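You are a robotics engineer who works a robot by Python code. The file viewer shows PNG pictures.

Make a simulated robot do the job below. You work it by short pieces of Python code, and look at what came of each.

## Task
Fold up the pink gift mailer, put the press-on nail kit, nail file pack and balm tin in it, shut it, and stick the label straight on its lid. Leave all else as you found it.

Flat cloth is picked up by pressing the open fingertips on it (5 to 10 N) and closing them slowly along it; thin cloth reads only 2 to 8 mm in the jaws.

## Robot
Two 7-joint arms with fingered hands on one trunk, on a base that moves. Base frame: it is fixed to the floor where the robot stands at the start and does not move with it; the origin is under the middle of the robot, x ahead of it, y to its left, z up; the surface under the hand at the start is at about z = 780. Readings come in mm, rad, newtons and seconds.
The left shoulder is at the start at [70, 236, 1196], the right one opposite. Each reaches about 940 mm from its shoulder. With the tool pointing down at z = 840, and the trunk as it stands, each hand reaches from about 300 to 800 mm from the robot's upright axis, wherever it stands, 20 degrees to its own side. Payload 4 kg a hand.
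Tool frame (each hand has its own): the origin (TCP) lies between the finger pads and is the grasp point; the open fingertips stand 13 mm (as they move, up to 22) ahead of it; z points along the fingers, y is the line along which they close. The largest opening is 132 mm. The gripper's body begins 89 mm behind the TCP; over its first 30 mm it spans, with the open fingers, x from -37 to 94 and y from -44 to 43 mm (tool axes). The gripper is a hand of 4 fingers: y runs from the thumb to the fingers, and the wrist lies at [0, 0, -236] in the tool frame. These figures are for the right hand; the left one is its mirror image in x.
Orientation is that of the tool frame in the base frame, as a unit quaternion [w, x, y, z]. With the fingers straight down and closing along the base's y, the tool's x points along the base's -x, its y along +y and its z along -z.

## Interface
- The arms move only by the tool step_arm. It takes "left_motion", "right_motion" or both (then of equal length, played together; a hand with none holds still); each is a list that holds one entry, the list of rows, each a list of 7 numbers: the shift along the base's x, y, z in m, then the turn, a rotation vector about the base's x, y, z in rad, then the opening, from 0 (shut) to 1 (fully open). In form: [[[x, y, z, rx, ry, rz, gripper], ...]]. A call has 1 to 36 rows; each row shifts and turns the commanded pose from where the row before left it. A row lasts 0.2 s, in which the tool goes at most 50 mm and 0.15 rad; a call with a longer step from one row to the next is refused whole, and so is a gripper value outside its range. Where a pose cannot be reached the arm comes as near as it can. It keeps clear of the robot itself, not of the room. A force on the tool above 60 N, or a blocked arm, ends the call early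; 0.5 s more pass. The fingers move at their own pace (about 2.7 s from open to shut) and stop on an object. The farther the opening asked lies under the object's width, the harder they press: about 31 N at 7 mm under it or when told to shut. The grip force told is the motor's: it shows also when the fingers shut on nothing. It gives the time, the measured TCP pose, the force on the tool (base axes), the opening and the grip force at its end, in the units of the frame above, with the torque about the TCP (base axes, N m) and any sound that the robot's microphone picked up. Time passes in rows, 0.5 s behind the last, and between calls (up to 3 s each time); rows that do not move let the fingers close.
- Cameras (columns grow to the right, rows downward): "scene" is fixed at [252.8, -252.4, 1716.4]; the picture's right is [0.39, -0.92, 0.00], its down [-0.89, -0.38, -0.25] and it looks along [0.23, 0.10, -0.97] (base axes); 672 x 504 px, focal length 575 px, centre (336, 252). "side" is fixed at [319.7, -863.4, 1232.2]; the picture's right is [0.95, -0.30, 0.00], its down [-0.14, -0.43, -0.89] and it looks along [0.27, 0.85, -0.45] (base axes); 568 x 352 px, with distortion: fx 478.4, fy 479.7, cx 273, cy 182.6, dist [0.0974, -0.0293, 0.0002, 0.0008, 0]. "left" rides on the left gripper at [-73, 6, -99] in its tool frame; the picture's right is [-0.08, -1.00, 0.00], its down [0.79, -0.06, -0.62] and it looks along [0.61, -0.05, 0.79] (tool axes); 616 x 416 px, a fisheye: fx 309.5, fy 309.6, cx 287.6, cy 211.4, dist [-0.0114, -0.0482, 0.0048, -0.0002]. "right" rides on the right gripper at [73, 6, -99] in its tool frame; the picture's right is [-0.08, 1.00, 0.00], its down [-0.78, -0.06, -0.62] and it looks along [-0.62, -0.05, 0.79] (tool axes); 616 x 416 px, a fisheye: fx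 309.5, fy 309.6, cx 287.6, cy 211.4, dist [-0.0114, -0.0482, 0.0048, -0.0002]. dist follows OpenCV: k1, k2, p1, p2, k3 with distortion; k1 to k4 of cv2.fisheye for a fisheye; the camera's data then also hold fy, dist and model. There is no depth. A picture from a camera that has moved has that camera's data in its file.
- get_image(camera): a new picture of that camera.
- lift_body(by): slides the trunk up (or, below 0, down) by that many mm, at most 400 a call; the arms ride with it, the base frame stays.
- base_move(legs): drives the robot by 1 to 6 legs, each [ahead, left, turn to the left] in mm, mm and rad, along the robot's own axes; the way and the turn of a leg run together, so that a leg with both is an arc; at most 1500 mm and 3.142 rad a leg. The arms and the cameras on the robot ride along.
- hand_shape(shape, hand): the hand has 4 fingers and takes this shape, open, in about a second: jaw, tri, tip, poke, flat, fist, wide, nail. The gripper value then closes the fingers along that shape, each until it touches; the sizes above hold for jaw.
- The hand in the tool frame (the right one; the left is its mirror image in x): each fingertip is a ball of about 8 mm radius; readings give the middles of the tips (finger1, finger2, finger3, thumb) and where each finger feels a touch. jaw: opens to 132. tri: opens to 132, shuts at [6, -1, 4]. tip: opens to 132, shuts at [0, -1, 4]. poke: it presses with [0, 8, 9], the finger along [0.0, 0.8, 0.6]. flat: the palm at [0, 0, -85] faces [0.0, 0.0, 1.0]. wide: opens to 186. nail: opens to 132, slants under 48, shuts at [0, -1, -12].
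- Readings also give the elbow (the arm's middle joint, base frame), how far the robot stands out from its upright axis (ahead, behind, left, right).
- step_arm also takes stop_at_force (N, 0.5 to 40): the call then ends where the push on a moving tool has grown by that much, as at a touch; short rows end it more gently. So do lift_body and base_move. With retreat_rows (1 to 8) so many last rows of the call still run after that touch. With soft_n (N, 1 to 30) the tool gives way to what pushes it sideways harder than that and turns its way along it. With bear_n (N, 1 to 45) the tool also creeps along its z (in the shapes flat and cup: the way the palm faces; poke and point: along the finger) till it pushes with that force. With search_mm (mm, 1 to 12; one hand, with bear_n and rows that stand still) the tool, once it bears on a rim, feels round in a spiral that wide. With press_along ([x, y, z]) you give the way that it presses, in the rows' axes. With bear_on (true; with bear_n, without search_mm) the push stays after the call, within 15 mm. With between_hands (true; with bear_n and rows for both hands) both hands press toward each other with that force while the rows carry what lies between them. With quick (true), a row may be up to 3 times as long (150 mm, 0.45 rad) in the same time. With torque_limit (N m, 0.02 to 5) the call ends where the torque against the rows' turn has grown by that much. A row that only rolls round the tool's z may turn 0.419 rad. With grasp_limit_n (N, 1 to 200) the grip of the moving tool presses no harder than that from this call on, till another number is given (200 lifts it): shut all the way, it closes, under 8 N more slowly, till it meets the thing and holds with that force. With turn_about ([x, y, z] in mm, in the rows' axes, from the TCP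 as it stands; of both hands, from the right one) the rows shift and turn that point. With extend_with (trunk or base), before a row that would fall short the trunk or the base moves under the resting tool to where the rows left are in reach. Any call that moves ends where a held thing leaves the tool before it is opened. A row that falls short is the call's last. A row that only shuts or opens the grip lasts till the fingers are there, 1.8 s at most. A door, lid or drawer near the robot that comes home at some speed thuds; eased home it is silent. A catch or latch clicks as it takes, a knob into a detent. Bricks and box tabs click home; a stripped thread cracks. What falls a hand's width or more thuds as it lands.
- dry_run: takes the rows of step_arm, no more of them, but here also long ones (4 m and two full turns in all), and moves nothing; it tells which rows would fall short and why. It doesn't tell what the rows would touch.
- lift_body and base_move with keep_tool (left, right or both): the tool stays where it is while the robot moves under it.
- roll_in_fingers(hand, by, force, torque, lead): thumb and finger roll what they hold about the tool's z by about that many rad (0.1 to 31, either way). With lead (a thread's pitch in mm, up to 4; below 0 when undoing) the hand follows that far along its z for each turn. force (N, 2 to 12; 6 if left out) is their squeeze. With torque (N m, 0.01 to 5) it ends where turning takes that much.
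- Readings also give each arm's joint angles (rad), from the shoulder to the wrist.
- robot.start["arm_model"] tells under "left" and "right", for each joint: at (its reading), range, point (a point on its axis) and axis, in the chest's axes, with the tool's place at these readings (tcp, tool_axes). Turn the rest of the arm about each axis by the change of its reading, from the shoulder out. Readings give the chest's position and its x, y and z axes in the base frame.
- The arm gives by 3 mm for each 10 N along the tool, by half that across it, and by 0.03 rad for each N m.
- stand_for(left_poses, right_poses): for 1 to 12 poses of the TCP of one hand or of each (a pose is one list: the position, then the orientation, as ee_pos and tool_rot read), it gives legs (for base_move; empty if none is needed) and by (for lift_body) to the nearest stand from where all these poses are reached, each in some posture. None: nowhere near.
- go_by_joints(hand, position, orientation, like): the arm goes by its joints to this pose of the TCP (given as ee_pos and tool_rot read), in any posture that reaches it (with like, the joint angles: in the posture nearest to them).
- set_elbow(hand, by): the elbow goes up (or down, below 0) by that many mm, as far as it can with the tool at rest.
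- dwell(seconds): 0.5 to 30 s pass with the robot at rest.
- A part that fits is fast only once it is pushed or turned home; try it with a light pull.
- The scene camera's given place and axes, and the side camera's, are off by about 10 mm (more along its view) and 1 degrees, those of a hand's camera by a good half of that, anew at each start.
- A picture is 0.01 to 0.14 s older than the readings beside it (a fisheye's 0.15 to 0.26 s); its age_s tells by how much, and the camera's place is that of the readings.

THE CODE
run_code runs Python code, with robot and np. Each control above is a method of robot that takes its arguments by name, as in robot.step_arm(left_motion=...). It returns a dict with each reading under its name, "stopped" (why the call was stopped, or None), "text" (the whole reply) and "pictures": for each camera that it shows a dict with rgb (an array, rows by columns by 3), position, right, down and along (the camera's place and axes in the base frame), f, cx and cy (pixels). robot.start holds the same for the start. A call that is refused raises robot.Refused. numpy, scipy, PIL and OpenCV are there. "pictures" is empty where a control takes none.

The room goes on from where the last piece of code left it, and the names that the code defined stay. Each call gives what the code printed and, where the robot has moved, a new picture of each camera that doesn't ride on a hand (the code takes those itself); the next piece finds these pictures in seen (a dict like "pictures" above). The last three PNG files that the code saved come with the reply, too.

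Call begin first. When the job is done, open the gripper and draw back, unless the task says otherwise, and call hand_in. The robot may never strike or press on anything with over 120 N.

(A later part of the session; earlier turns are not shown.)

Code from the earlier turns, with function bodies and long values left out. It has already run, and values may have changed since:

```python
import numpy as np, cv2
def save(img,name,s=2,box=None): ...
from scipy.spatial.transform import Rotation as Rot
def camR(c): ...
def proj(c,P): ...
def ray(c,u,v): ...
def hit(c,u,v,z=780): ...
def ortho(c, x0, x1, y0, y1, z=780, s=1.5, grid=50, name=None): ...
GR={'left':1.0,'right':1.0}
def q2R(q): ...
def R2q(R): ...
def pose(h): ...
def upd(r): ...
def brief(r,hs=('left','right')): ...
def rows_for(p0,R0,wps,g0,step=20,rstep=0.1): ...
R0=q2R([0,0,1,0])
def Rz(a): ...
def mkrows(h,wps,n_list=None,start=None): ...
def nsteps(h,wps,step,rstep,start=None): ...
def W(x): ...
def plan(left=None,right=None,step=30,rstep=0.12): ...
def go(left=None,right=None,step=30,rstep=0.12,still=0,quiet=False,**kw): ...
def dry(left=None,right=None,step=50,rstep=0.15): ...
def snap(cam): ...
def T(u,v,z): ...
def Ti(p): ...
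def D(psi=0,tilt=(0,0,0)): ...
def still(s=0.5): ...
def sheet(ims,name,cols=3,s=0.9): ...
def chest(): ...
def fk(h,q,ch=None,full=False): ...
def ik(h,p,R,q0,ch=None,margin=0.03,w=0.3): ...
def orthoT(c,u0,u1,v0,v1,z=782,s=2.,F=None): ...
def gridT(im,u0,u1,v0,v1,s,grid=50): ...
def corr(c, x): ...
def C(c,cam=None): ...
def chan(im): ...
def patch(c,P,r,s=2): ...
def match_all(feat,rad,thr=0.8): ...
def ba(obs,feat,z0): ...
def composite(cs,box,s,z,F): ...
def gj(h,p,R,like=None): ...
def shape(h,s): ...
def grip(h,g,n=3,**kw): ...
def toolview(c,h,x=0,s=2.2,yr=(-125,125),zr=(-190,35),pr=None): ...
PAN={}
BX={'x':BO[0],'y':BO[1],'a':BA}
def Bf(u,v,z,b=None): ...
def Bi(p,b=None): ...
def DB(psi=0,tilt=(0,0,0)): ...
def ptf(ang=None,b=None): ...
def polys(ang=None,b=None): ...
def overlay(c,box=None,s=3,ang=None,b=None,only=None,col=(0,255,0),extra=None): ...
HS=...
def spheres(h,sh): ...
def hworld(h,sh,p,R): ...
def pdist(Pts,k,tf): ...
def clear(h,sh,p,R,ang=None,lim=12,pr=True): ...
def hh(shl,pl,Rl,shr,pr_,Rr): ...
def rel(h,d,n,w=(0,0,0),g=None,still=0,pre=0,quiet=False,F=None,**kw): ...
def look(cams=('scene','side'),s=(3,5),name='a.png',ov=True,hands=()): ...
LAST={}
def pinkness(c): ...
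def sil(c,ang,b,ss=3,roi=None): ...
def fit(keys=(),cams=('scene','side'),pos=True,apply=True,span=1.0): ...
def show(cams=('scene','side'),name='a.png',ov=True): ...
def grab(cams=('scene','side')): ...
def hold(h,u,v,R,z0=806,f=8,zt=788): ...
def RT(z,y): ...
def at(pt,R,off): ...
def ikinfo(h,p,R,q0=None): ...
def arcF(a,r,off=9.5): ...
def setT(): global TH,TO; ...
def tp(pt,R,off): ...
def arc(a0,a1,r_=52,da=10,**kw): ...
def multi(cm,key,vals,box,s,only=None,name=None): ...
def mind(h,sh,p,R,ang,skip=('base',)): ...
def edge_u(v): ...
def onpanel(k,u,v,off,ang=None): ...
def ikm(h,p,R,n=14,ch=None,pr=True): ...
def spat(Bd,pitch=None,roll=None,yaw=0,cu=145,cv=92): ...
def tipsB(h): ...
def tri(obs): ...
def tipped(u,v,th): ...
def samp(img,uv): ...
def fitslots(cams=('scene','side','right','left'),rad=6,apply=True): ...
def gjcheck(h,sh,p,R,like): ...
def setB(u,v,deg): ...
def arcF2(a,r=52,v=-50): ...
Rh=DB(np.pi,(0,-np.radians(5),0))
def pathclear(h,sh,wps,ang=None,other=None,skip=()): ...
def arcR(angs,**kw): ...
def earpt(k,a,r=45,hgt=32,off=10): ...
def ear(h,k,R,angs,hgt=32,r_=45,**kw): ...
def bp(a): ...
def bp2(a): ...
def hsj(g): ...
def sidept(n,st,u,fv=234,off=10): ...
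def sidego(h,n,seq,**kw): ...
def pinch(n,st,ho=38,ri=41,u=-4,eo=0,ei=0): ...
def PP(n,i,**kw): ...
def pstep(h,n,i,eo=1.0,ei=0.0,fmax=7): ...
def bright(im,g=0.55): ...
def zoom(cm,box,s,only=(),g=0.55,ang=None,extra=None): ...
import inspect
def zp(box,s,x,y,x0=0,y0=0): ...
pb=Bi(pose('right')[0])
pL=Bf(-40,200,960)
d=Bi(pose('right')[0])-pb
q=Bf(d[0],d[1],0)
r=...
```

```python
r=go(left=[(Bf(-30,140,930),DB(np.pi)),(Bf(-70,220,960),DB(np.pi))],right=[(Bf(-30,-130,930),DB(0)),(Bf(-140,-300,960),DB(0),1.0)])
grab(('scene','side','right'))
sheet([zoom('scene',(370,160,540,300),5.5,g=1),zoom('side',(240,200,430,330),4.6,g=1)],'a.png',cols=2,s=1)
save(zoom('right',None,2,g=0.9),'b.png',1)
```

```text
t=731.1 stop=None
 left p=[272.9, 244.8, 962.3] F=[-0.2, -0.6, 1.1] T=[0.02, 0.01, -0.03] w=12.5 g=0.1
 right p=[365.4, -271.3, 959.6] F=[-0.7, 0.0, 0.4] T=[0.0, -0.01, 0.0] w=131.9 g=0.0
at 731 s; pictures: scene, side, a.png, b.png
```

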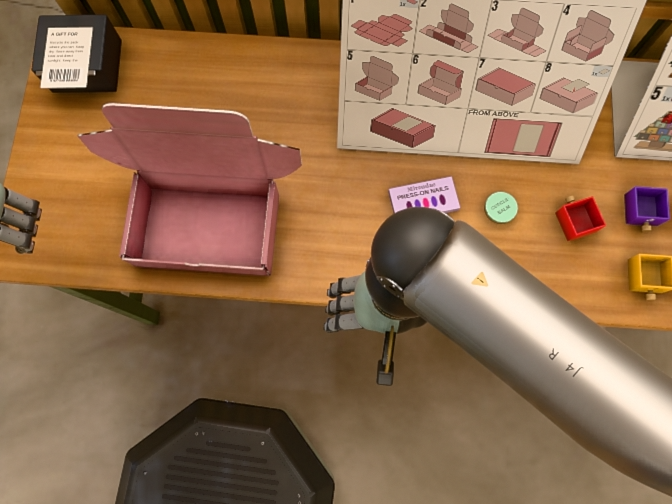

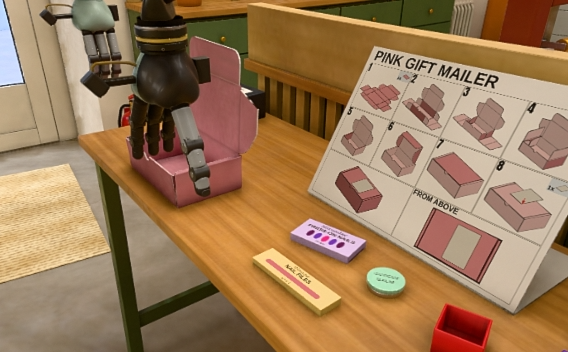

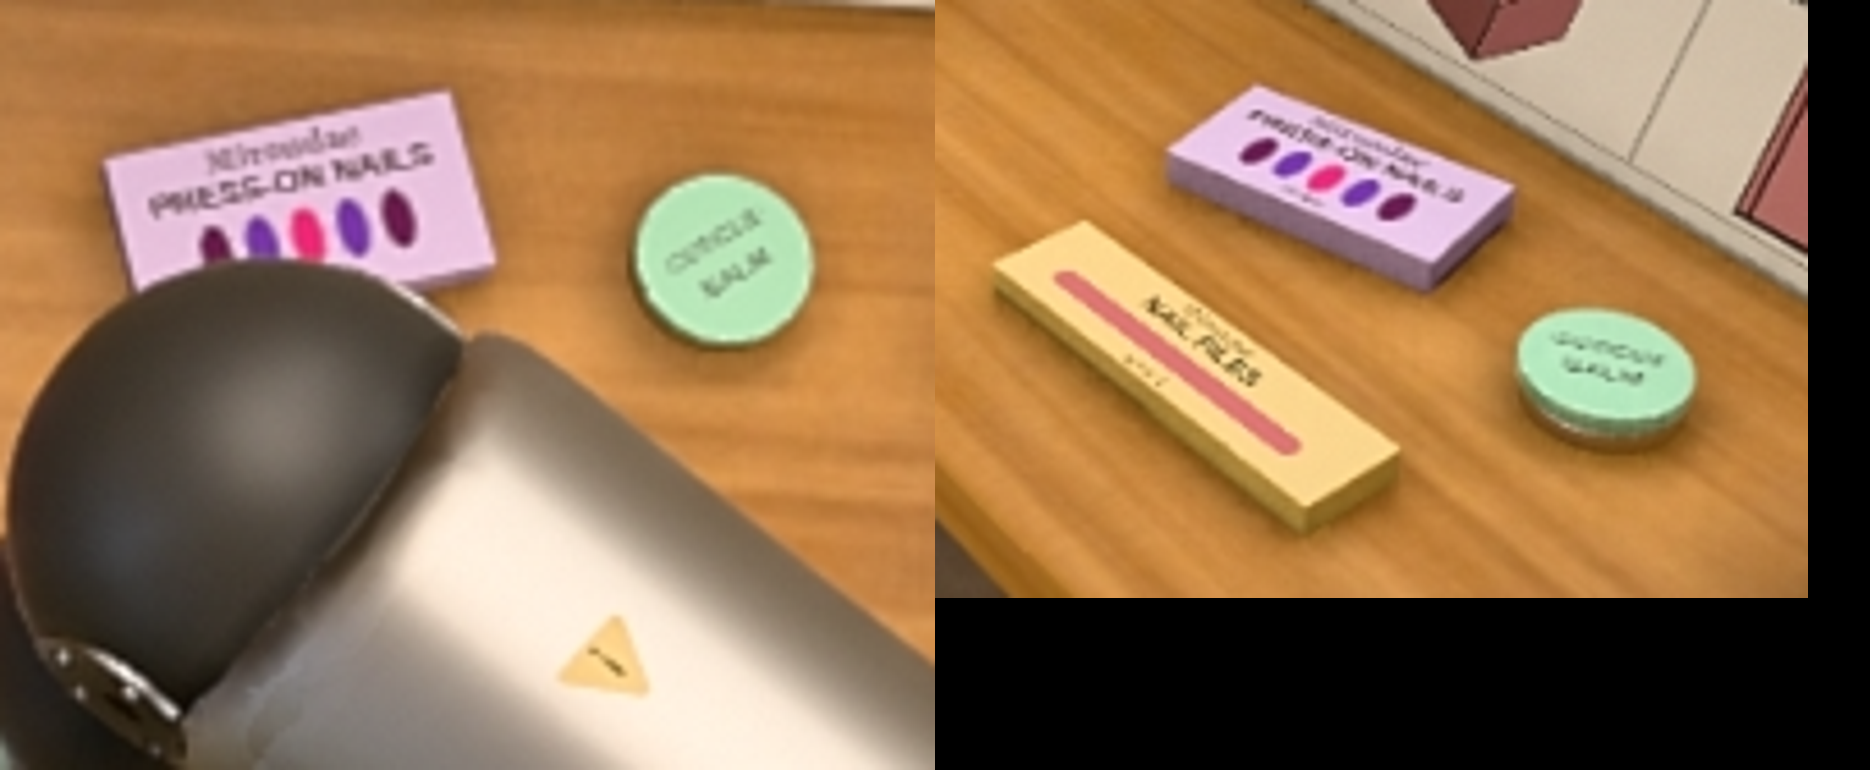

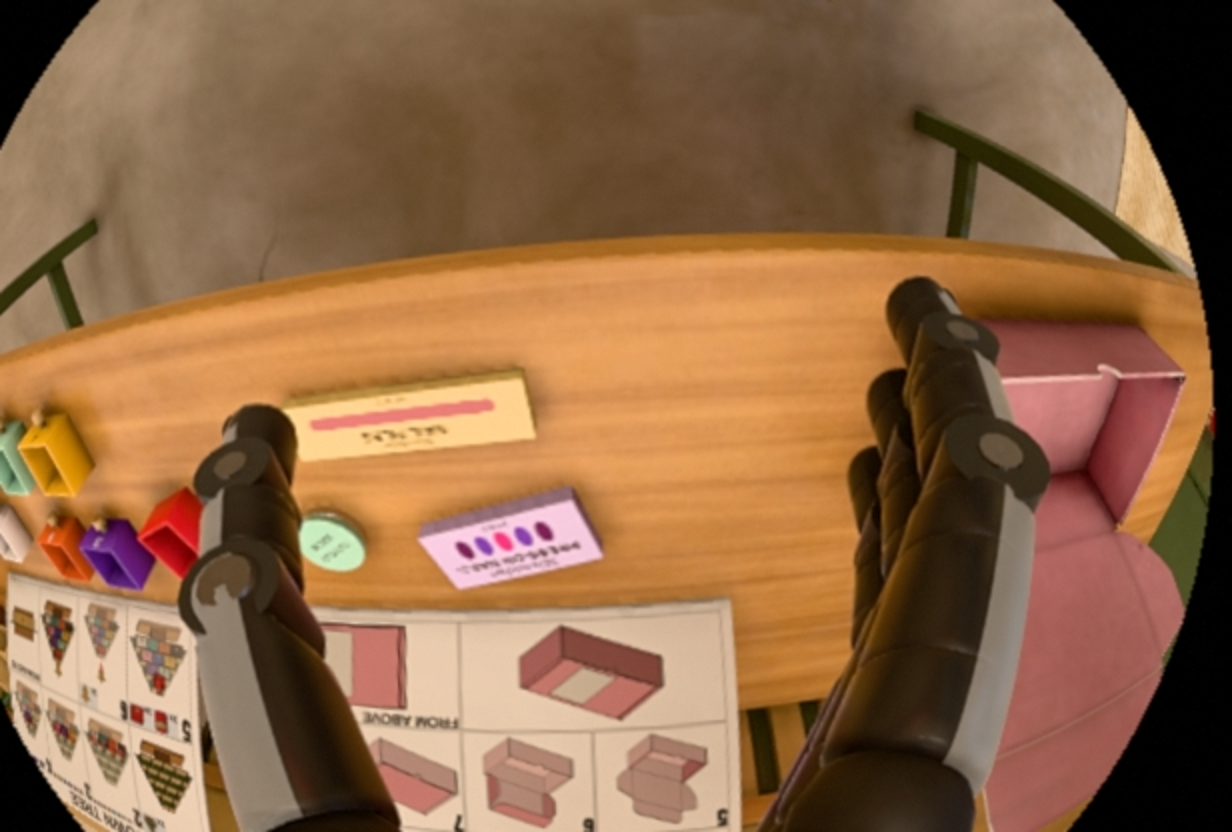

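```python
cS,cD,cR=LAST['scene'],LAST['side'],LAST['right']
S_=lambda x,y:(cS,*zp((370,160),5.5,x,y)); D_=lambda x,y:(cD,*zp((240,200),4.6,x,y,935)); R_=lambda x,y:(cR,*zp((0,0),2,x,y))
def tri2(obs):
    A=np.zeros((3,3)); b=np.zeros(3); L=[]
    for c,u,v in obs:
        d=ray(c,u,v); d=d/np.linalg.norm(d); p=np.asarray(c['position'],float); M=np.eye(3)-np.outer(d,d); A+=M; b+=M@p; L.append((M,p))
    x=np.linalg.solve(A,b); return x,[round(float(np.linalg.norm(M@(x-p))),1) for M,p in L]
obs={'kit BL':[S_(106,161),D_(1256,84),R_(603,556)],'kit BR':[S_(448,91),D_(1516,186),R_(460,589)],'kit FR':[S_(495,262),D_(1431,264),R_(418,536)],'kit FL':[D_(1167,151),R_(575,500)],
 'tin':[S_(725,258),D_(1606,363),R_(332,543)],'fil BL':[D_(1086,221),R_(535,438)],'fil FL':[D_(993,266),R_(523,376)],'fil BR':[D_(1400,448),R_(301,461)],'fil FR':[D_(1305,507),R_(283,408)]}
IP={}
for k,o in obs.items():
    x,e=tri2(o); IP[k]=x; print(k,Bi(x).round(1),e)
for k,o in {'kit bottom FR':D_(1428,292),'kit bottom FL':D_(1168,182),'fil bottom FR':D_(1303,534),'fil bottom FL':D_(995,291)}.items(): print(k,Bi(hit(*o,780)).round(1))
for k,o in {'board FL':[(cS,337,149),(cD,307,192),R_(731,599)],'board row':[(cS,343,102),(cD,330,150),R_(727,722)]}.items():
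    x,e=tri2(o); print(k,Bi(x).round(1),e)
print('board FR',Bi(hit(cS,580,164,782)).round(),'red bin',[Bi(hit(cS,*p,820)).round().tolist() for p in [(557,208),(592,197),(605,226),(570,239)]])
print('board TL', Bi(hit(cD,376,46,1040)).round(),Bi(hit(cD,376,46,1000)).round())
```

```text
kit BL [  95.1 -302.7  793.3] [1.4, 0.2, 1.5]
kit BR [ 127.6 -407.2  792.6] [1.9, 0.4, 2.1]
kit FR [  72.1 -423.8  791.5] [1.6, 0.5, 1.3]
kit FL [  43.5 -316.   790.2] [0.7, 0.7]
tin [  80.1 -493.   791.2] [3.0, 0.8, 2.6]
fil BL [  -5.9 -334.6  789.8] [0.6, 0.6]
fil FL [ -45.9 -336.4  788.2] [0.1, 0.1]
fil BR [   2.5 -484.1  790.7] [0.7, 0.7]
fil FR [ -34.9 -484.2  786.8] [0.0, 0.0]
kit bottom FR [  71.7 -423.2  780. ]
kit bottom FL [  40.  -320.7  780. ]
fil bottom FR [ -37.5 -486.8  780. ]
fil bottom FL [ -47. -339.  780.]
board FL [ 166.6 -208.2  782.6] [1.6, 1.7, 3.1]
board row [ 213.8 -215.8  864.5] [1.2, 2.8, 3.5]
board FR [ 172. -634.  782.] red bin [[74.0, -579.0, 820.0], [98.0, -637.0, 820.0], [49.0, -656.0, 820.0], [23.0, -599.0, 820.0]]
board TL [ 333. -198. 1040.] [ 483.  -59. 1000.]
at 731 s; pictures: none, as the robot has not moved
```

```python
print({k:np.round(v,0).tolist() for k,v in HS.items() if k in('jaw1','jaw.5','jaw.15','wide','nail','tip1','tip0')})
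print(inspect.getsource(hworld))
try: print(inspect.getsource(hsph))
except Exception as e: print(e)
print({k:PAN[k][3] for k in ('WL','tuck','lid','F')})
for g in (0.35,0.5,0.9):
    S,n=hworld('right',hsj(g),np.zeros(3),Rot.identity())
    for z0,z1 in ((-20,20),(-55,-20),(-90,-55),(-140,-90),(-260,-140)):
        m=(S[:,2]>z0)&(S[:,2]<=z1); print(g,(z0,z1),'y',round((S[m,1]-S[m,3]).min()),round((S[m,1]+S[m,3]).max()),'x',round((S[m,0]-S[m,3]).min()),round((S[m,0]+S[m,3]).max()),end=' | ')
    print()
```

```text
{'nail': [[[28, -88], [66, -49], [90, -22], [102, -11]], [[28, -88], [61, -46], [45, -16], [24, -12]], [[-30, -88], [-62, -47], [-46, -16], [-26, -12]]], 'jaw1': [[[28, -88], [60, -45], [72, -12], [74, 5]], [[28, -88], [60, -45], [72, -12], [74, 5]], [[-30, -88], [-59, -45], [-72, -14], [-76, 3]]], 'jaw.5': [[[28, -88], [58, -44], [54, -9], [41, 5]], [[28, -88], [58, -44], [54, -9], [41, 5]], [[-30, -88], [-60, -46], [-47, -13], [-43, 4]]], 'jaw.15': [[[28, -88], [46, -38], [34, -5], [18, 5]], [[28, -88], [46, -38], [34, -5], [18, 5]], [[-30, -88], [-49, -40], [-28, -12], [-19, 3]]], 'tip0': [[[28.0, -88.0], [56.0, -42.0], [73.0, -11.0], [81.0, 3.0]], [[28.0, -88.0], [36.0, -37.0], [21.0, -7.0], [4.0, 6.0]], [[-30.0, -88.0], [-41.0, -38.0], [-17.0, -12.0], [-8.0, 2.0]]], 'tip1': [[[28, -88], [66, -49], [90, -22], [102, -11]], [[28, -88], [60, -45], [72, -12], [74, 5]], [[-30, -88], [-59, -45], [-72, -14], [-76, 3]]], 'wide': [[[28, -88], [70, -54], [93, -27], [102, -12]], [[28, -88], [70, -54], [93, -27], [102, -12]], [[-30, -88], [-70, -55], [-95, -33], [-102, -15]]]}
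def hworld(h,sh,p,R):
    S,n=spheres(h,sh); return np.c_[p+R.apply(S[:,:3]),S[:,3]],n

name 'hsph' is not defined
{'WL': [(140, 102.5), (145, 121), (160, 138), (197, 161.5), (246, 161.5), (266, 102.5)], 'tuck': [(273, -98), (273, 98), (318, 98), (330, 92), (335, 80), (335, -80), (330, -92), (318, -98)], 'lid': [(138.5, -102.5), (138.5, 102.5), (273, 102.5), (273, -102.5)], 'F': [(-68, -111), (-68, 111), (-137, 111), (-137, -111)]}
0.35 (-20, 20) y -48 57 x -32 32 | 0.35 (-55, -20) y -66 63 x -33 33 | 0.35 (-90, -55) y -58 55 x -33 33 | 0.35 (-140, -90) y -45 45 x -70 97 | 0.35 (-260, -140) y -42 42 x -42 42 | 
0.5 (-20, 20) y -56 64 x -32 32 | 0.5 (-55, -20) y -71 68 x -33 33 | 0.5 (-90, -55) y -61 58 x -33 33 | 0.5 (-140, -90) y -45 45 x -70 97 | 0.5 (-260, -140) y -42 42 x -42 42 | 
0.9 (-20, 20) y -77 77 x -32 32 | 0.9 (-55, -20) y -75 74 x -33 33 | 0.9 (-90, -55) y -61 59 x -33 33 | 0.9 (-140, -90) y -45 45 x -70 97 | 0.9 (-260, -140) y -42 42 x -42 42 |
at 731 s; pictures: none, as the robot has not moved
```

```python
BXi=dict(BX)   # frame in which the items were measured
IT={'kit':dict(c=Bf(84,-363,780),a=BX['a']+np.radians(16.5),L=110,W=57,H=13),'fil':dict(c=Bf(-21.5,-411,780),a=BX['a']+np.radians(3.4),L=150,W=40,H=11),'tin':dict(c=Bf(80,-493,780),a=BX['a'],L=50,W=50,H=15)}
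def ipts(k,z=None):
    it=IT[k]; Rr=Rz(it['a']); z=it['H'] if z is None else z
    if k=='tin': q=np.array([[np.cos(t)*it['L']/2,np.sin(t)*it['L']/2,z] for t in np.linspace(0,2*np.pi,16,endpoint=False)])
    else: q=np.array([[a*it['W']/2,b*it['L']/2,z] for a,b in ((-1,-1),(-1,1),(1,1),(1,-1))])
    return it['c']+Rr.apply(q)
def iorth(cm,k,m=25,s=6,z=None):
    it=IT[k]; c=LAST[cm]; Rr=Rz(it['a']); z=it['H'] if z is None else z
    us=np.arange(it['W']/2+m,-it['W']/2-m,-1/s); vs=np.arange(it['L']/2+m,-it['L']/2-m,-1/s)
    U,V=np.meshgrid(us,vs,indexing='ij'); P=it['c']+Rr.apply(np.c_[U.ravel(),V.ravel(),np.full(U.size,z)])
    uv=proj(c,P).reshape(*U.shape,2).astype(np.float32); im=cv2.remap(c['rgb'],uv[...,0],uv[...,1],cv2.INTER_CUBIC).copy()
    if k=='tin': cv2.circle(im,(int((it['L']/2+m)*s),)*2,int(it['L']/2*s),(0,0,255),1)
    else: cv2.rectangle(im,(m*s,m*s),(int((m+it['L'])*s),int((m+it['W'])*s)),(0,0,255),1)
    return im
Rk=Rz(IT['kit']['a'])*R0; pk=IT['kit']['c']
dry(right=[(pk+[0,0,120],Rk),(pk+[0,0,14],Rk)])
r=go(right=[(pk+[0,0,130],Rk),(pk+[0,0,75],Rk)])
grab(('right','side','scene')); sheet([iorth('right','kit',s=5),iorth('side','kit',s=5),zoom('right',None,1.3,g=1),iorth('right','tin',s=5)],'a.png',cols=2,s=1)
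```

```text
every row is in reach
right fingertips at the last pose, as now bent (base frame): [[540.0, -211.0, 789.0], [559.0, -198.0, 789.0], [578.0, -185.0, 789.0], [643.0, -321.0, 790.0]]
t=733.6 stop=None
 right p=[601.5, -258.6, 854.9] F=[0.1, -0.4, 0.0] T=[-0.03, -0.02, 0.02] w=131.9 g=0.1
at 734 s; pictures: scene, side, a.png
```

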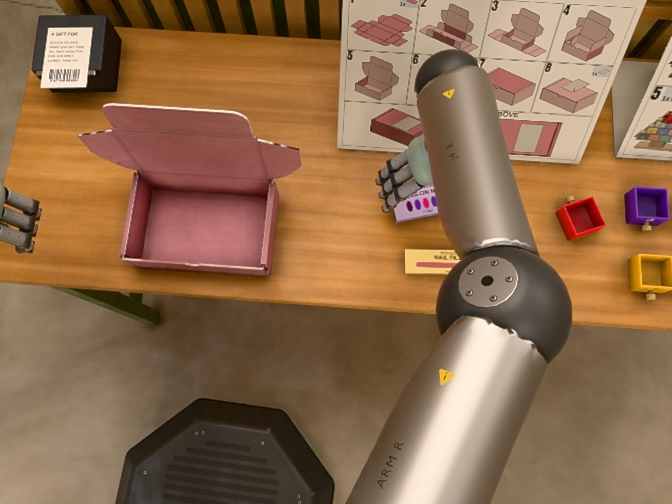

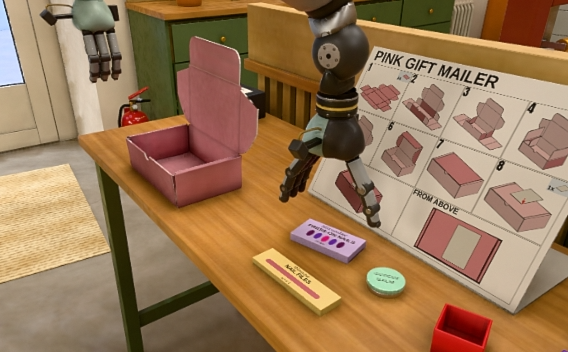

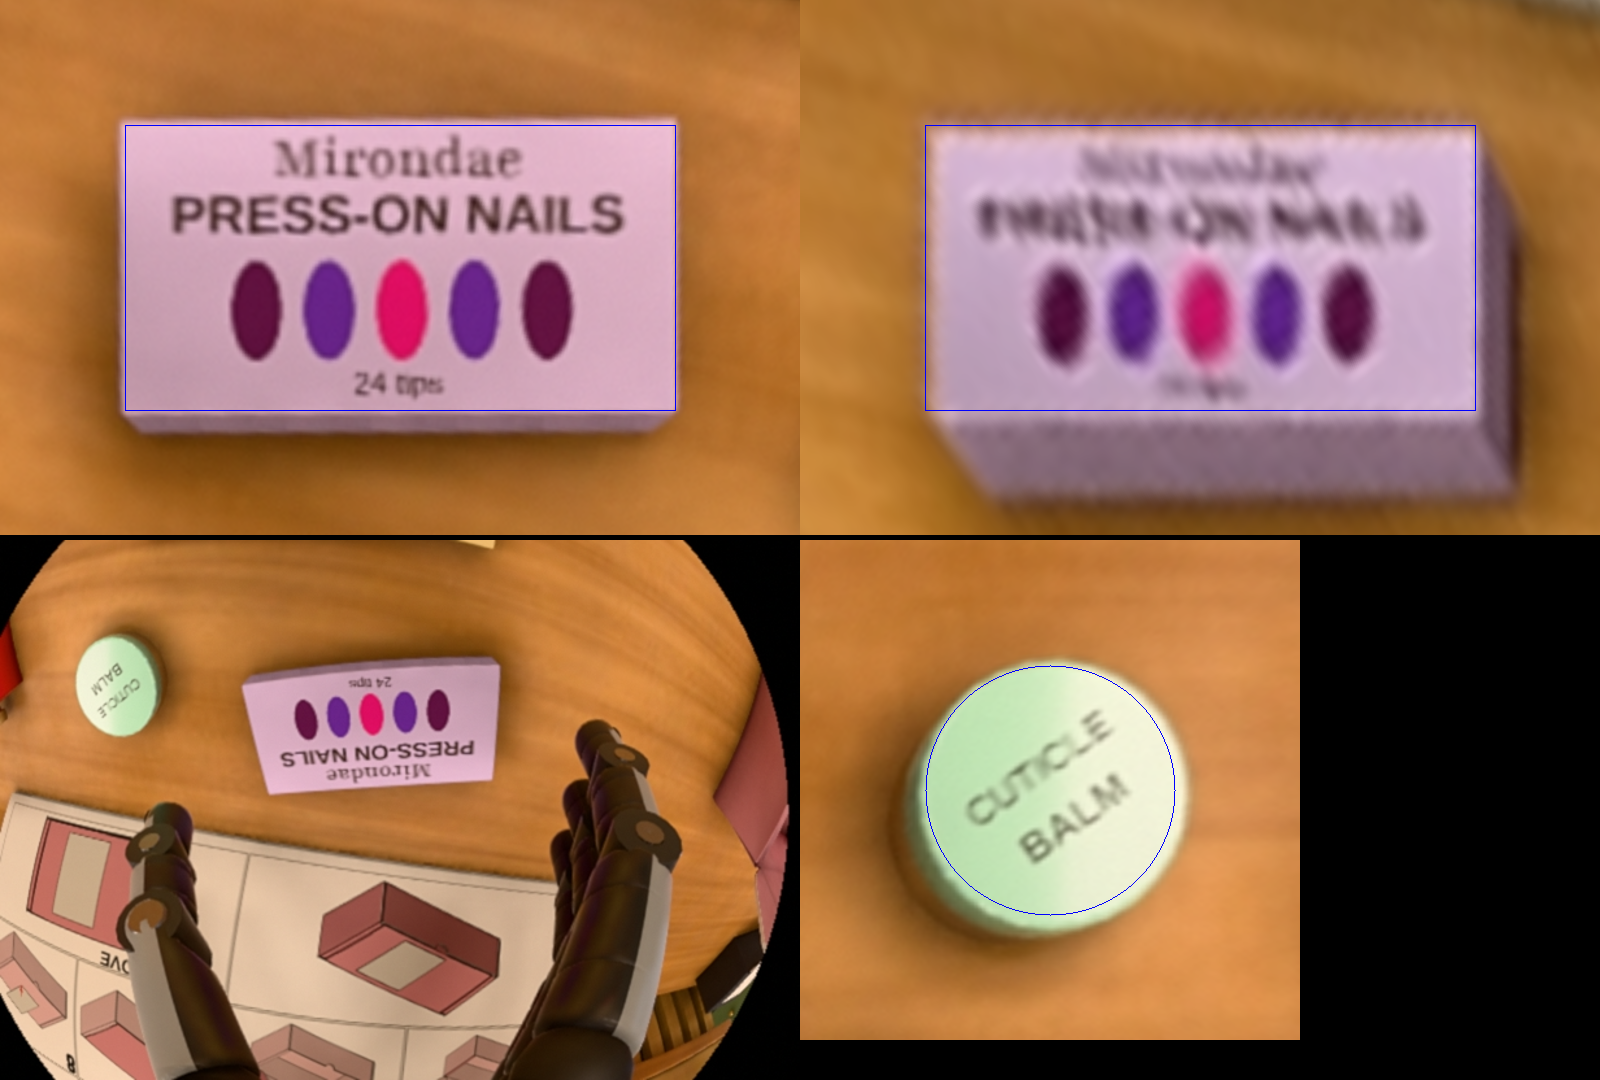

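```python
IT['kit'].update(L=111,W=58.5); IT['tin'].update(L=53,W=53)
pg=pk+Rk.apply([0,1,0])
r=go(right=[(pg+[0,0,22],Rk,0.96)],step=15)
r=rel('right',(0,0,-12),10,stop_at_force=3); print(tipsB('right'))
r=rel('right',(0,0,1.0),1,quiet=True)
r=grip('right',0.72,5,grasp_limit_n=12); brief(r,('right',))
r=rel('right',(0,0,30),5,still=3)
grab(('right','side')); sheet([zoom('right',None,1.4,g=1),zoom('side',(240,130,430,300),4,g=1)],'a.png',cols=2,s=1)
```

```text
t=735.6 stop=None
 right p=[598.0, -258.0, 803.1] F=[0.9, -0.1, 0.1] T=[0.01, 0.02, 0.01] w=126.3 g=0.0
t=738.3 stop=stopped in row 10 (right hand): the force on the tool changed by as much as was asked; the commanded pose now lies on the row's line, as far along as the tool got
 right p=[599.4, -258.0, 791.4] F=[0.2, 0.1, 1.0] T=[0.0, 0.02, 0.01] w=125.4 g=0.0
  | right_touch: [[22.7, 72.2, 13.1], -, -, -]
  | stopped in row 10 (right hand): the force on the tool changed by as much as was asked; the commanded pose now lies on the row's line, as far along as the tool got
   B: [  84.3 -361.3  791.4]
[[  42.1 -298.7  787. ]
 [  63.8 -293.2  786.6]
 [  86.  -286.4  786.2]
 [ 104.6 -431.   788.5]]
t=740.9 stop=None
 right p=[598.3, -258.7, 794.1] F=[0.1, 0.0, 2.5] T=[0.0, -0.05, 0.03] w=104.3 g=11.7
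  | left_mean force: [0.19, 0.04, -0.06]
  | right_mean force: [0.13, 0.2, 0.86]
  | right_touch: [[23.6, 53.7, 6.4], [1.1, 52.9, 5.0], [-23.1, 54.0, 6.6], [-0.3, -57.1, 2.3]]
t=742.6 stop=None
 right p=[599.0, -258.6, 824.8] F=[-0.8, 1.2, -0.1] T=[0.03, -0.01, 0.02] w=104.3 g=12.1
  | left_mean force: [0.01, 0.19, 0.0]
  | right_mean force: [-0.18, 0.02, -0.42]
  | right_touch: [[22.6, 53.5, 5.3], [0.3, 53.3, 5.1], [-23.5, 53.1, 6.0], [-0.1, -56.7, 2.4]]
   B: [  83.7 -361.8  824.8]
at 743 s; pictures: scene, side, a.png
```

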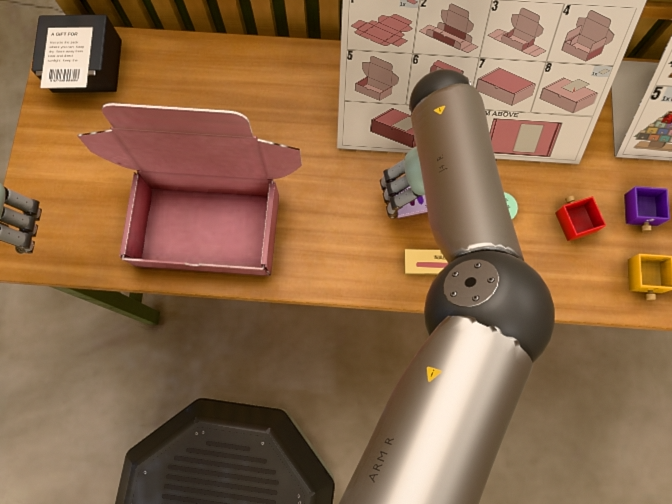

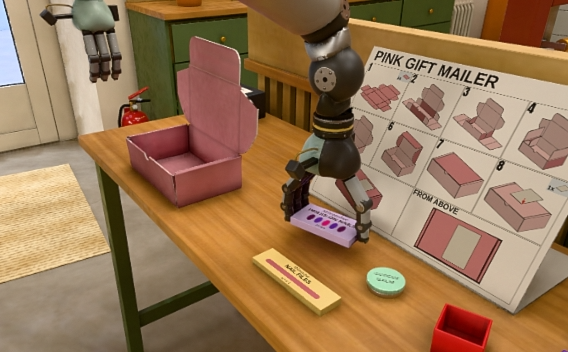

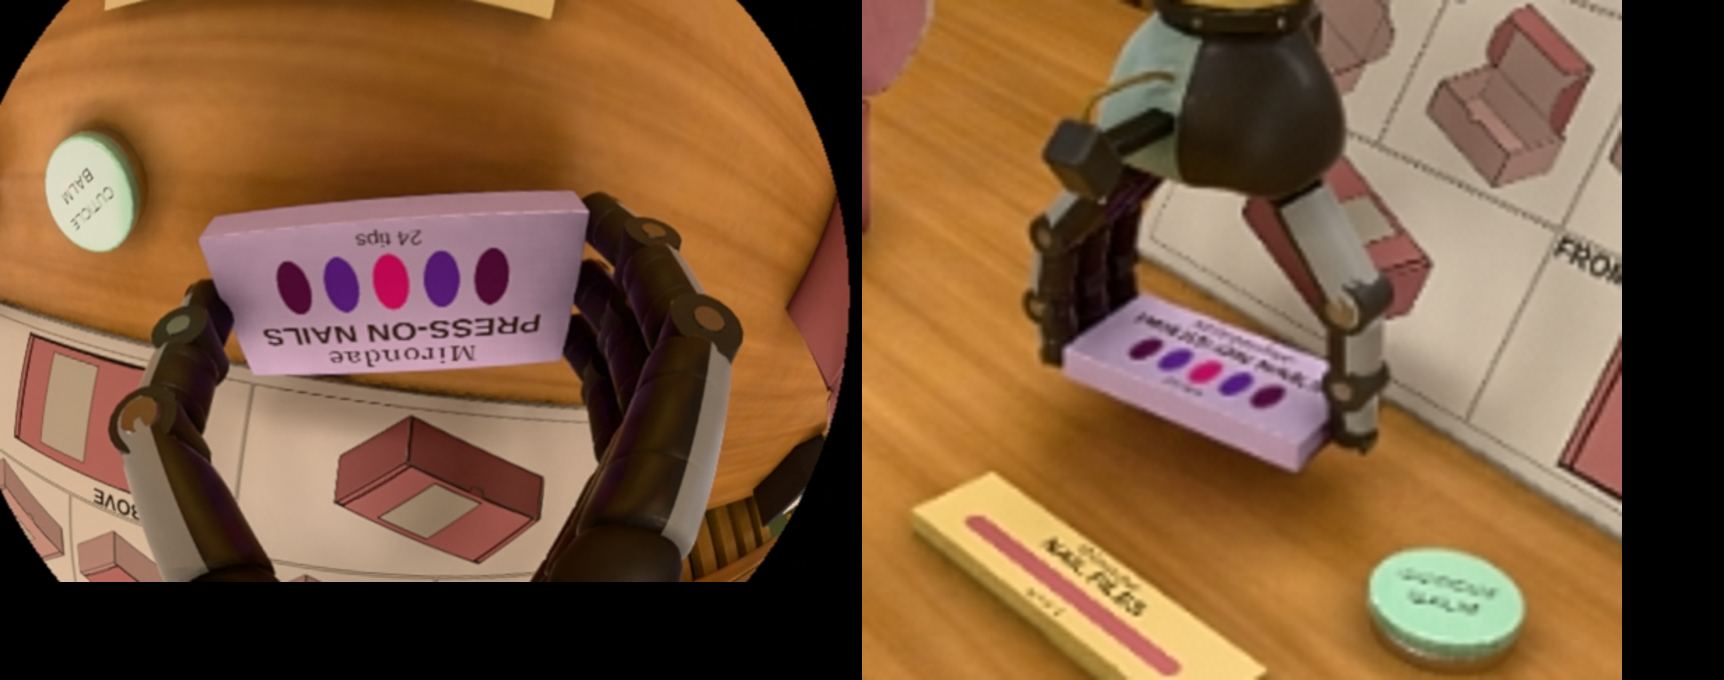

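```python
Rt=DB(0,(0,-0.157,0))
wk=[(Bf(60,-350,900),Rk),(Bf(0,-200,900),Rt),(Bf(5,-20,900),Rt),(Bf(20,-20,850),Rt),(Bf(26,-20,812),Rt)]
pathclear('right',hsj(0.85),wk); dry(right=wk)
r=go(right=wk[:3],step=20,rstep=0.06)
if not r['stopped']: r=go(right=wk[3:],step=10,stop_at_force=4)
grab(('scene','side','right')); show(('scene','side','right'))
```

```text
[((31.6, 'tbl', 'f1.3'), None), ((36.2, 'WR', 'f3.3'), None), ((30.2, 'tuck', 'pod'), None), ((11.5, 'IR', 'th.3'), None), ((2.9, 'lid', 'pod'), None)]
every row is in reach
right fingertips at the last pose, as now bent (base frame): [[399.0, 98.0, 801.0], [420.0, 105.0, 806.0], [442.0, 112.0, 809.0], [458.0, -12.0, 806.0]]
t=748.3 stop=None
 right p=[418.1, 42.4, 898.3] F=[0.1, 0.2, -0.2] T=[-0.01, 0.01, 0.0] w=103.6 g=12.4
  | right_touch: [[22.9, 53.0, 6.0], [0.1, 53.3, 5.1], [-22.5, 52.5, 5.6], [-0.3, -56.7, 2.4]]
t=752.3 stop=None
 right p=[439.3, 50.0, 812.9] F=[0.0, -0.3, -0.1] T=[-0.02, 0.02, 0.0] w=103.7 g=12.0
  | right_touch: [[22.6, 52.1, 6.0], [-0.3, 52.7, 4.9], [-22.4, 53.4, 6.6], [-0.8, -56.7, 2.8]]
at 752 s; pictures: scene, side, a.png
```

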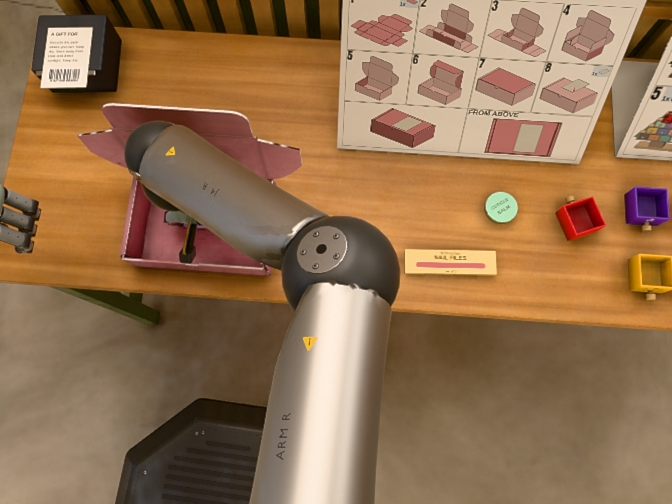

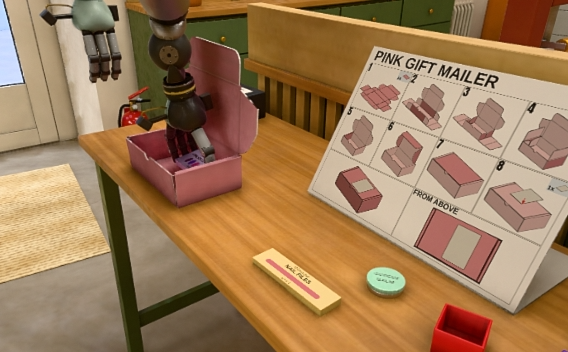

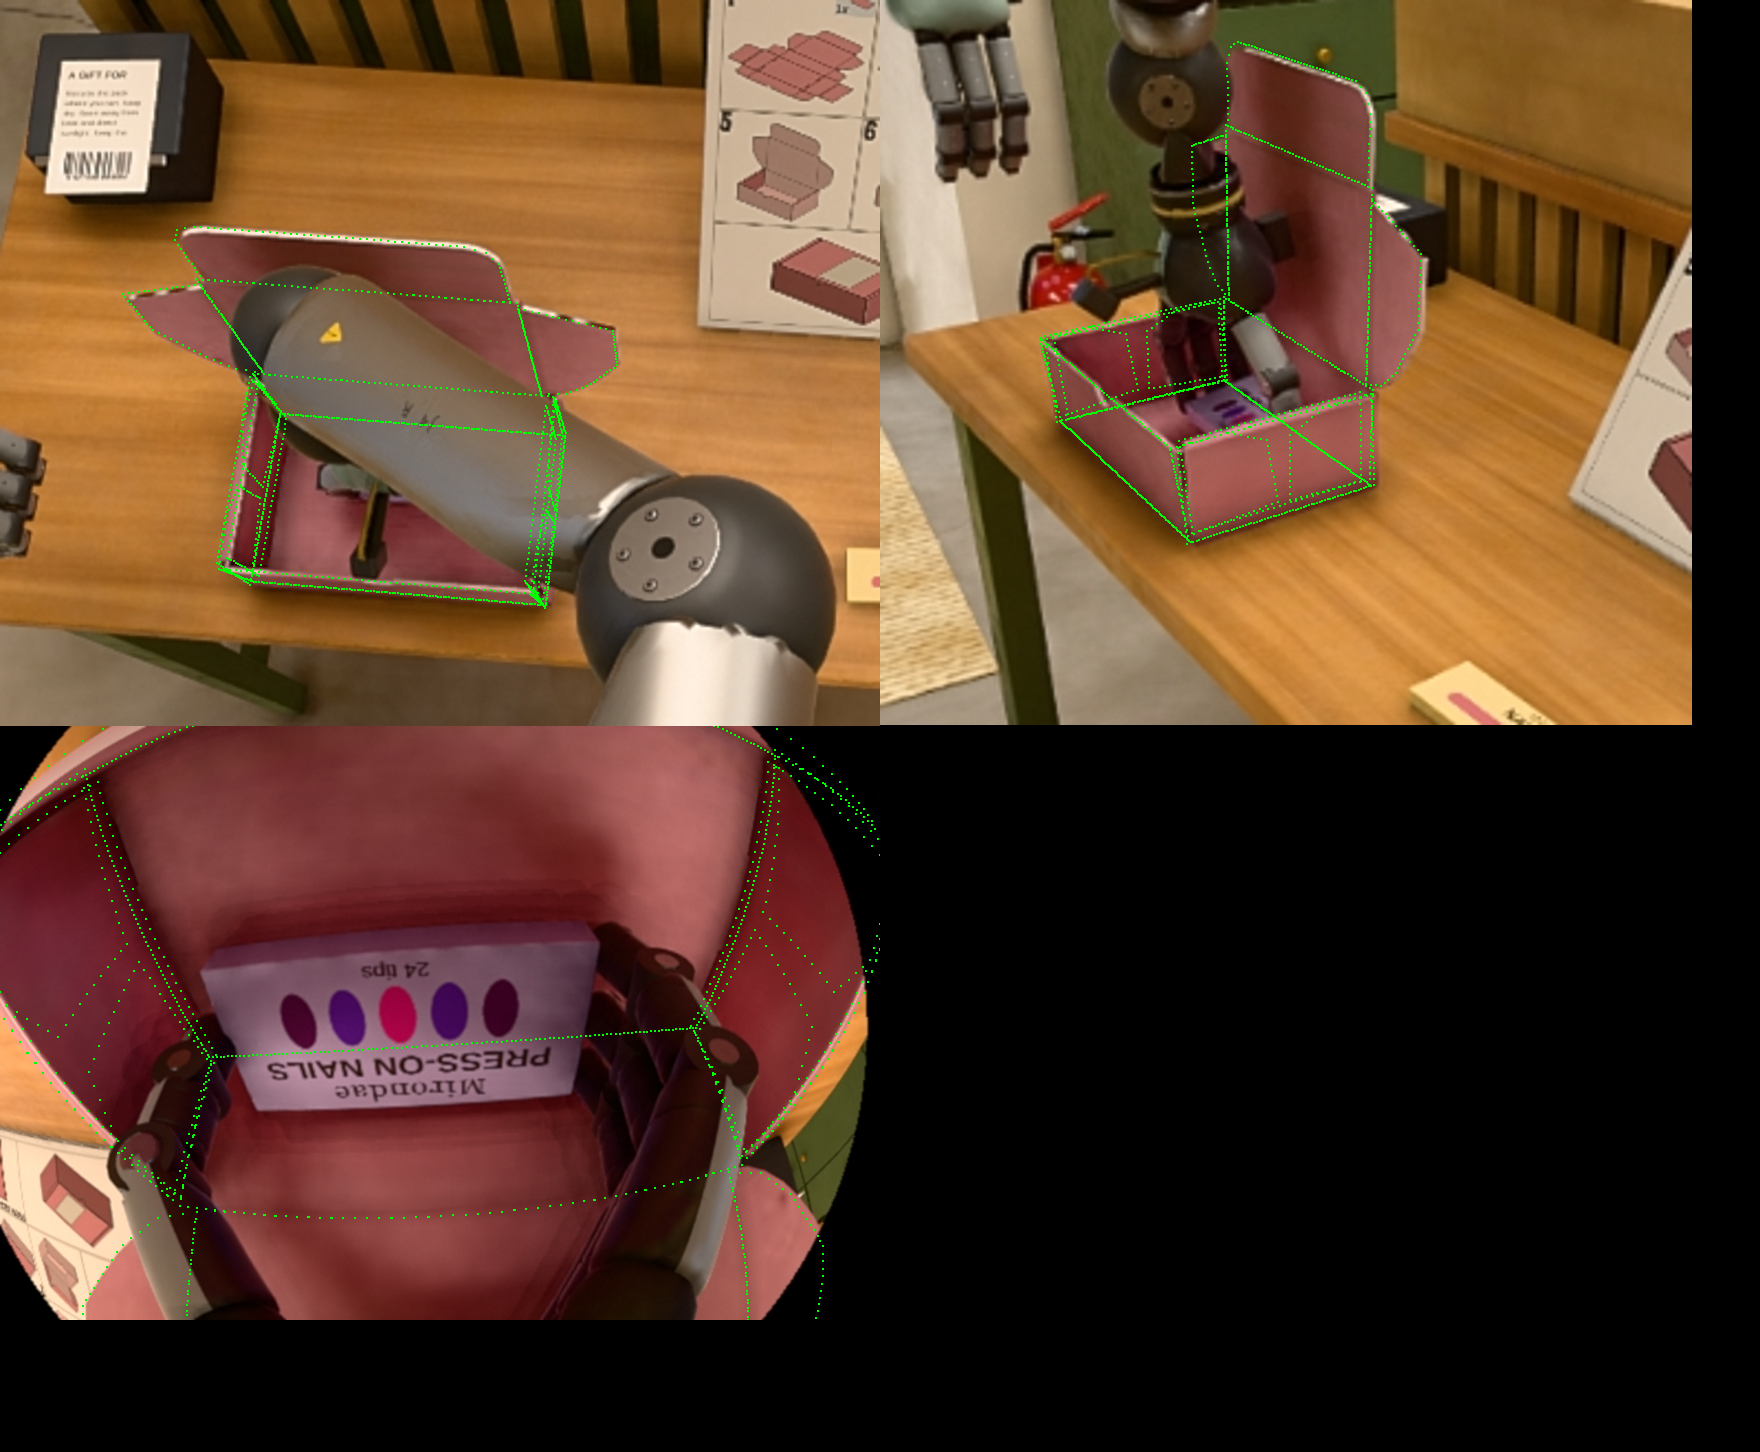

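```python
r=rel('right',(0,0,-15),12,stop_at_force=2.0)
r=grip('right',0.90,4); brief(r,('right',))
r=go(right=[(Bf(20,-20,840),Rt),(Bf(0,-20,900),Rt)],step=12)
grab(('scene','side','right')); fit(('B',),cams=('scene','side','right'),span=0.5); show(('scene','side','right'))
```

```text
t=755.1 stop=stopped in row 11 (right hand): the force on the tool changed by as much as was asked; the commanded pose now lies on the row's line, as far along as the tool got
 right p=[438.6, 49.4, 801.2] F=[0.0, 0.0, 0.5] T=[0.03, 0.02, -0.01] w=103.6 g=11.9
  | right_touch: [[22.8, 53.7, 6.2], [-0.2, 52.3, 5.5], [-22.8, 52.8, 6.1], [1.3, -58.4, 2.0]]
  | stopped in row 11 (right hand): the force on the tool changed by as much as was asked; the commanded pose now lies on the row's line, as far along as the tool got
   B: [ 26.4 -19.3 801.2]
t=757.0 stop=None
 right p=[438.9, 49.3, 801.1] F=[0.1, 0.4, 0.1] T=[0.01, 0.01, -0.01] w=117.8 g=0.0
  | left_mean force: [0.0, 0.01, -0.01]
  | right_mean force: [0.01, 0.24, 0.0]
t=759.5 stop=None
 right p=[413.2, 39.3, 898.9] F=[-0.7, 0.2, -0.3] T=[0.0, 0.0, -0.01] w=117.8 g=0.0
fit d [ 0.1 -2.2  1.  -0.1] {'B': np.float64(85.8)} pose in B0 [-25.9  27.5] 2.73
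at 759 s; pictures: scene, side, a.png
```

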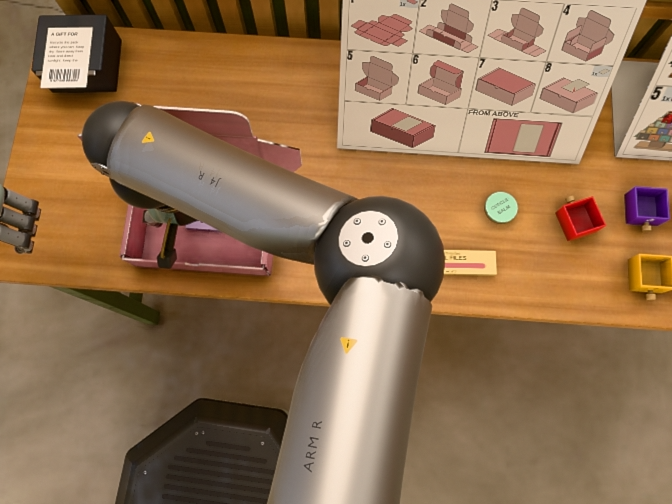

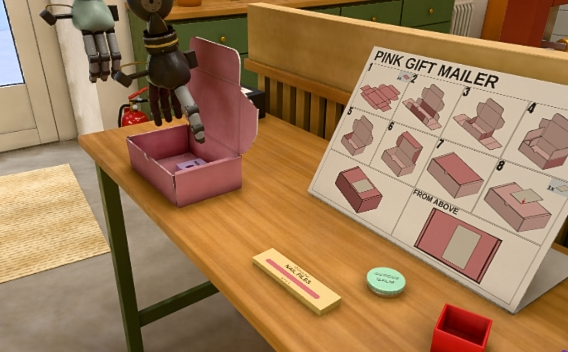

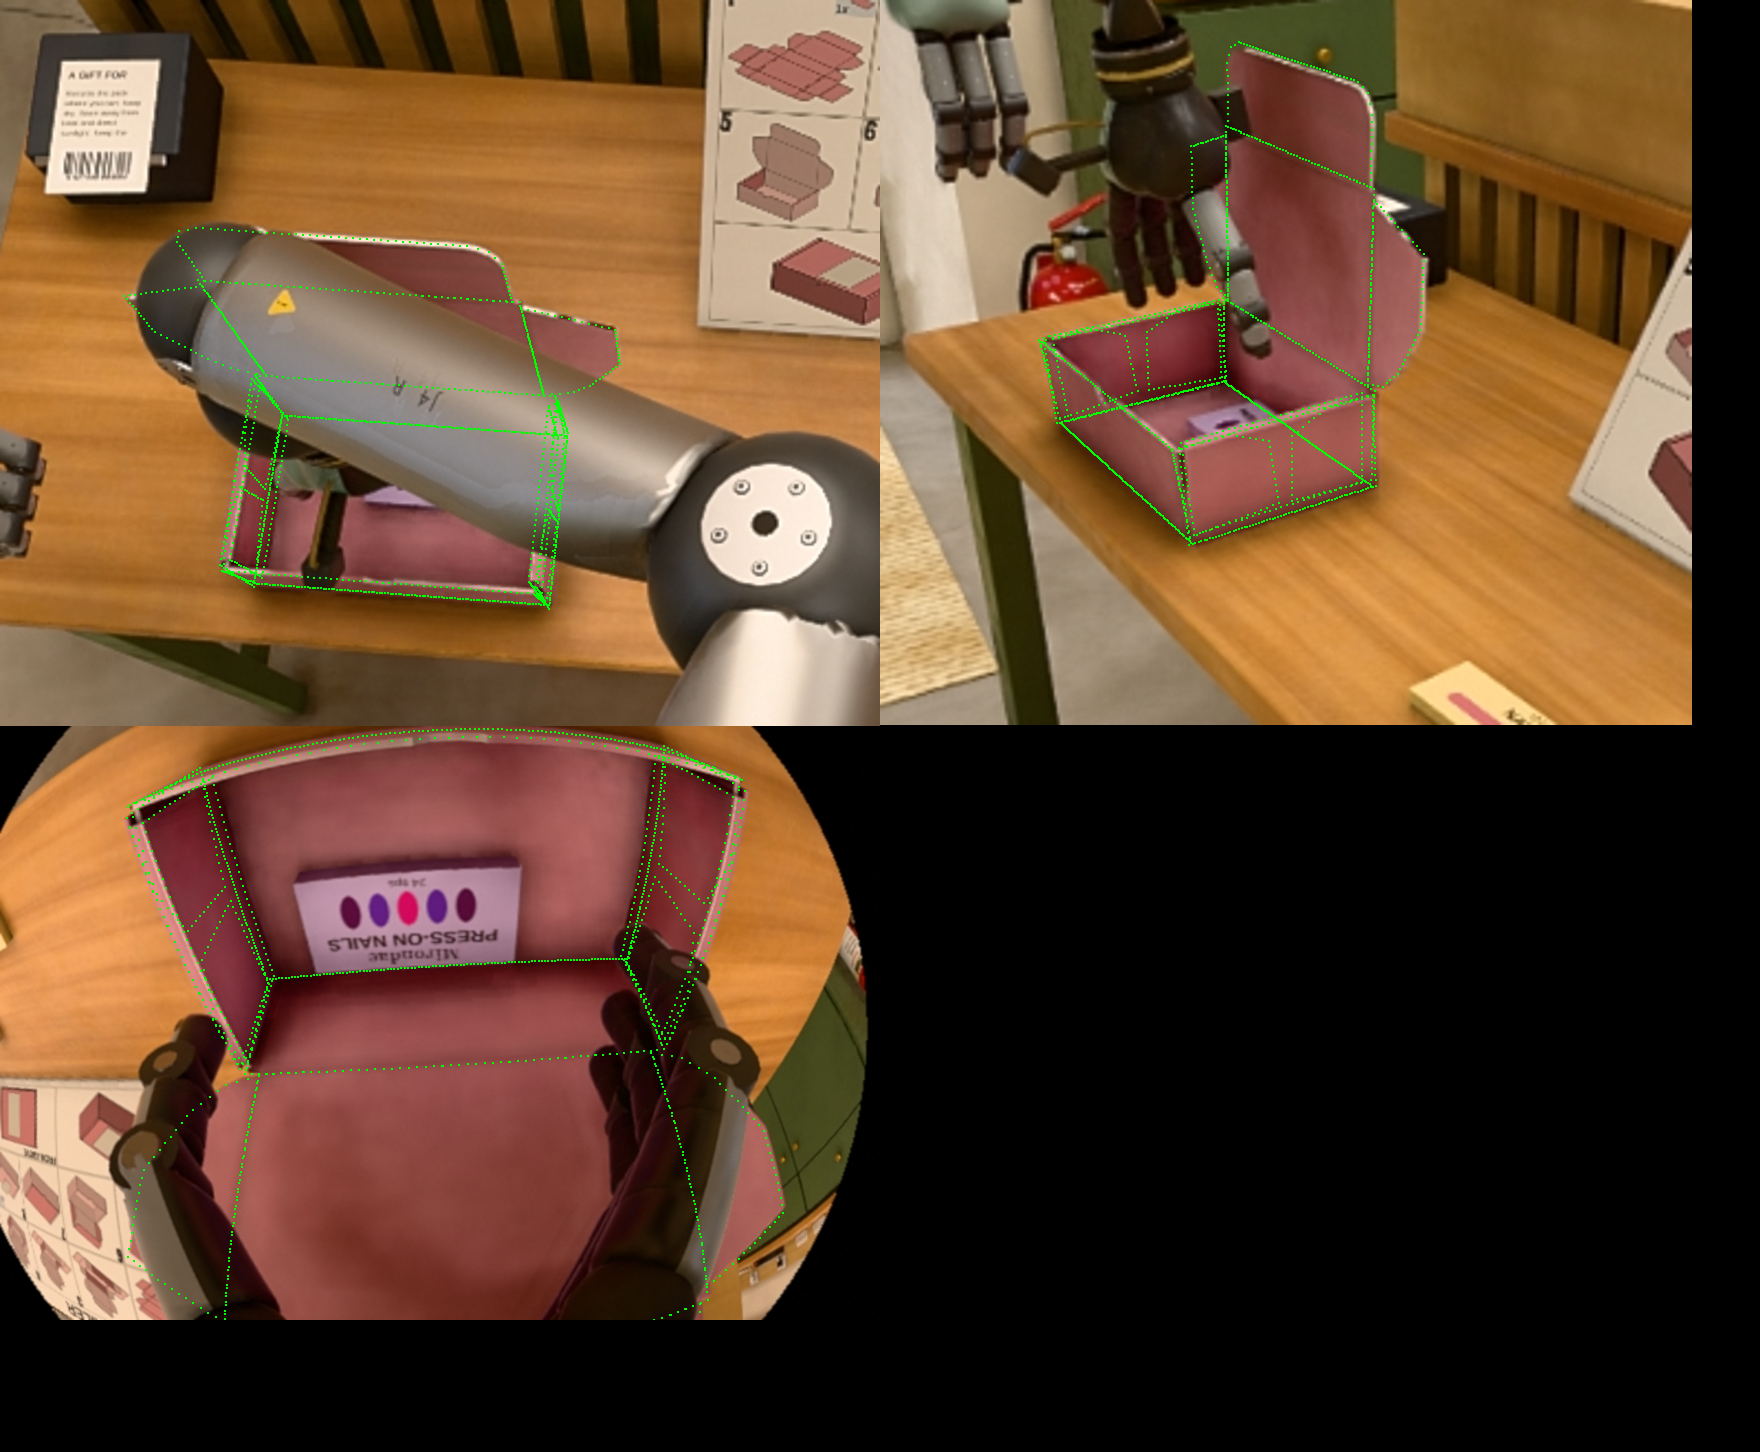

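```python
cR=LAST['right']; print([Bi(hit(cR,x/1.43,(y-726)/1.43,794.7)).round(1).tolist() for x,y in [(294,882),(520,866),(514,961),(315,972)]])
Rf=Rz(IT['fil']['a'])*R0; pf=IT['fil']['c']
r=go(right=[(Bf(-10,-200,900),DB(0)),(pf+[0,0,110],Rf)])
r=shape('right','wide'); GR['right']=1.0
for g in (0.88,0.76,0.88):
    r=grip('right',g,4,grasp_limit_n=200); print(g,r['right_width'],np.round(r['right_fingertips'],1).tolist())
r=go(right=[(pf+[0,0,60],Rf)])
grab(('right','side','scene')); sheet([iorth('right','fil',s=4),iorth('side','fil',s=4),zoom('right',None,1.3,g=1)],'a.png',cols=2,s=1)
```

```text
[[-2.4, -73.9, 794.7], [-1.7, 35.2, 794.7], [56.7, 35.4, 794.7], [55.2, -75.7, 794.7]]
t=763.5 stop=None
 right p=[514.2, -338.1, 891.7] F=[-0.4, -0.6, 1.2] T=[-0.02, -0.03, -0.03] w=117.8 g=0.0
right wide [[23.1, 102.3, -13.1], [-0.9, 102.0, -12.2], [-23.1, 102.8, -13.2], [-0.1, -101.6, -15.8]] 185.7
0.88 164.3 [[23.1, 89.9, -4.8], [0.1, 90.5, -5.2], [-23.1, 89.5, -5.2], [0.3, -90.3, -6.8]]
0.76 137.6 [[23.0, 79.1, 2.8], [-0.2, 78.9, 2.8], [-22.9, 78.8, 2.7], [-0.2, -80.0, 1.3]]
0.88 163.2 [[23.2, 89.1, -4.4], [-0.1, 89.6, -4.9], [-23.2, 89.0, -5.6], [0.0, -90.4, -6.8]]
t=771.7 stop=None
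 right p=[516.0, -335.5, 840.1] F=[-0.5, -0.9, -0.6] T=[0.0, 0.02, 0.03] w=163.2 g=0.1
at 772 s; pictures: scene, side, a.png
```

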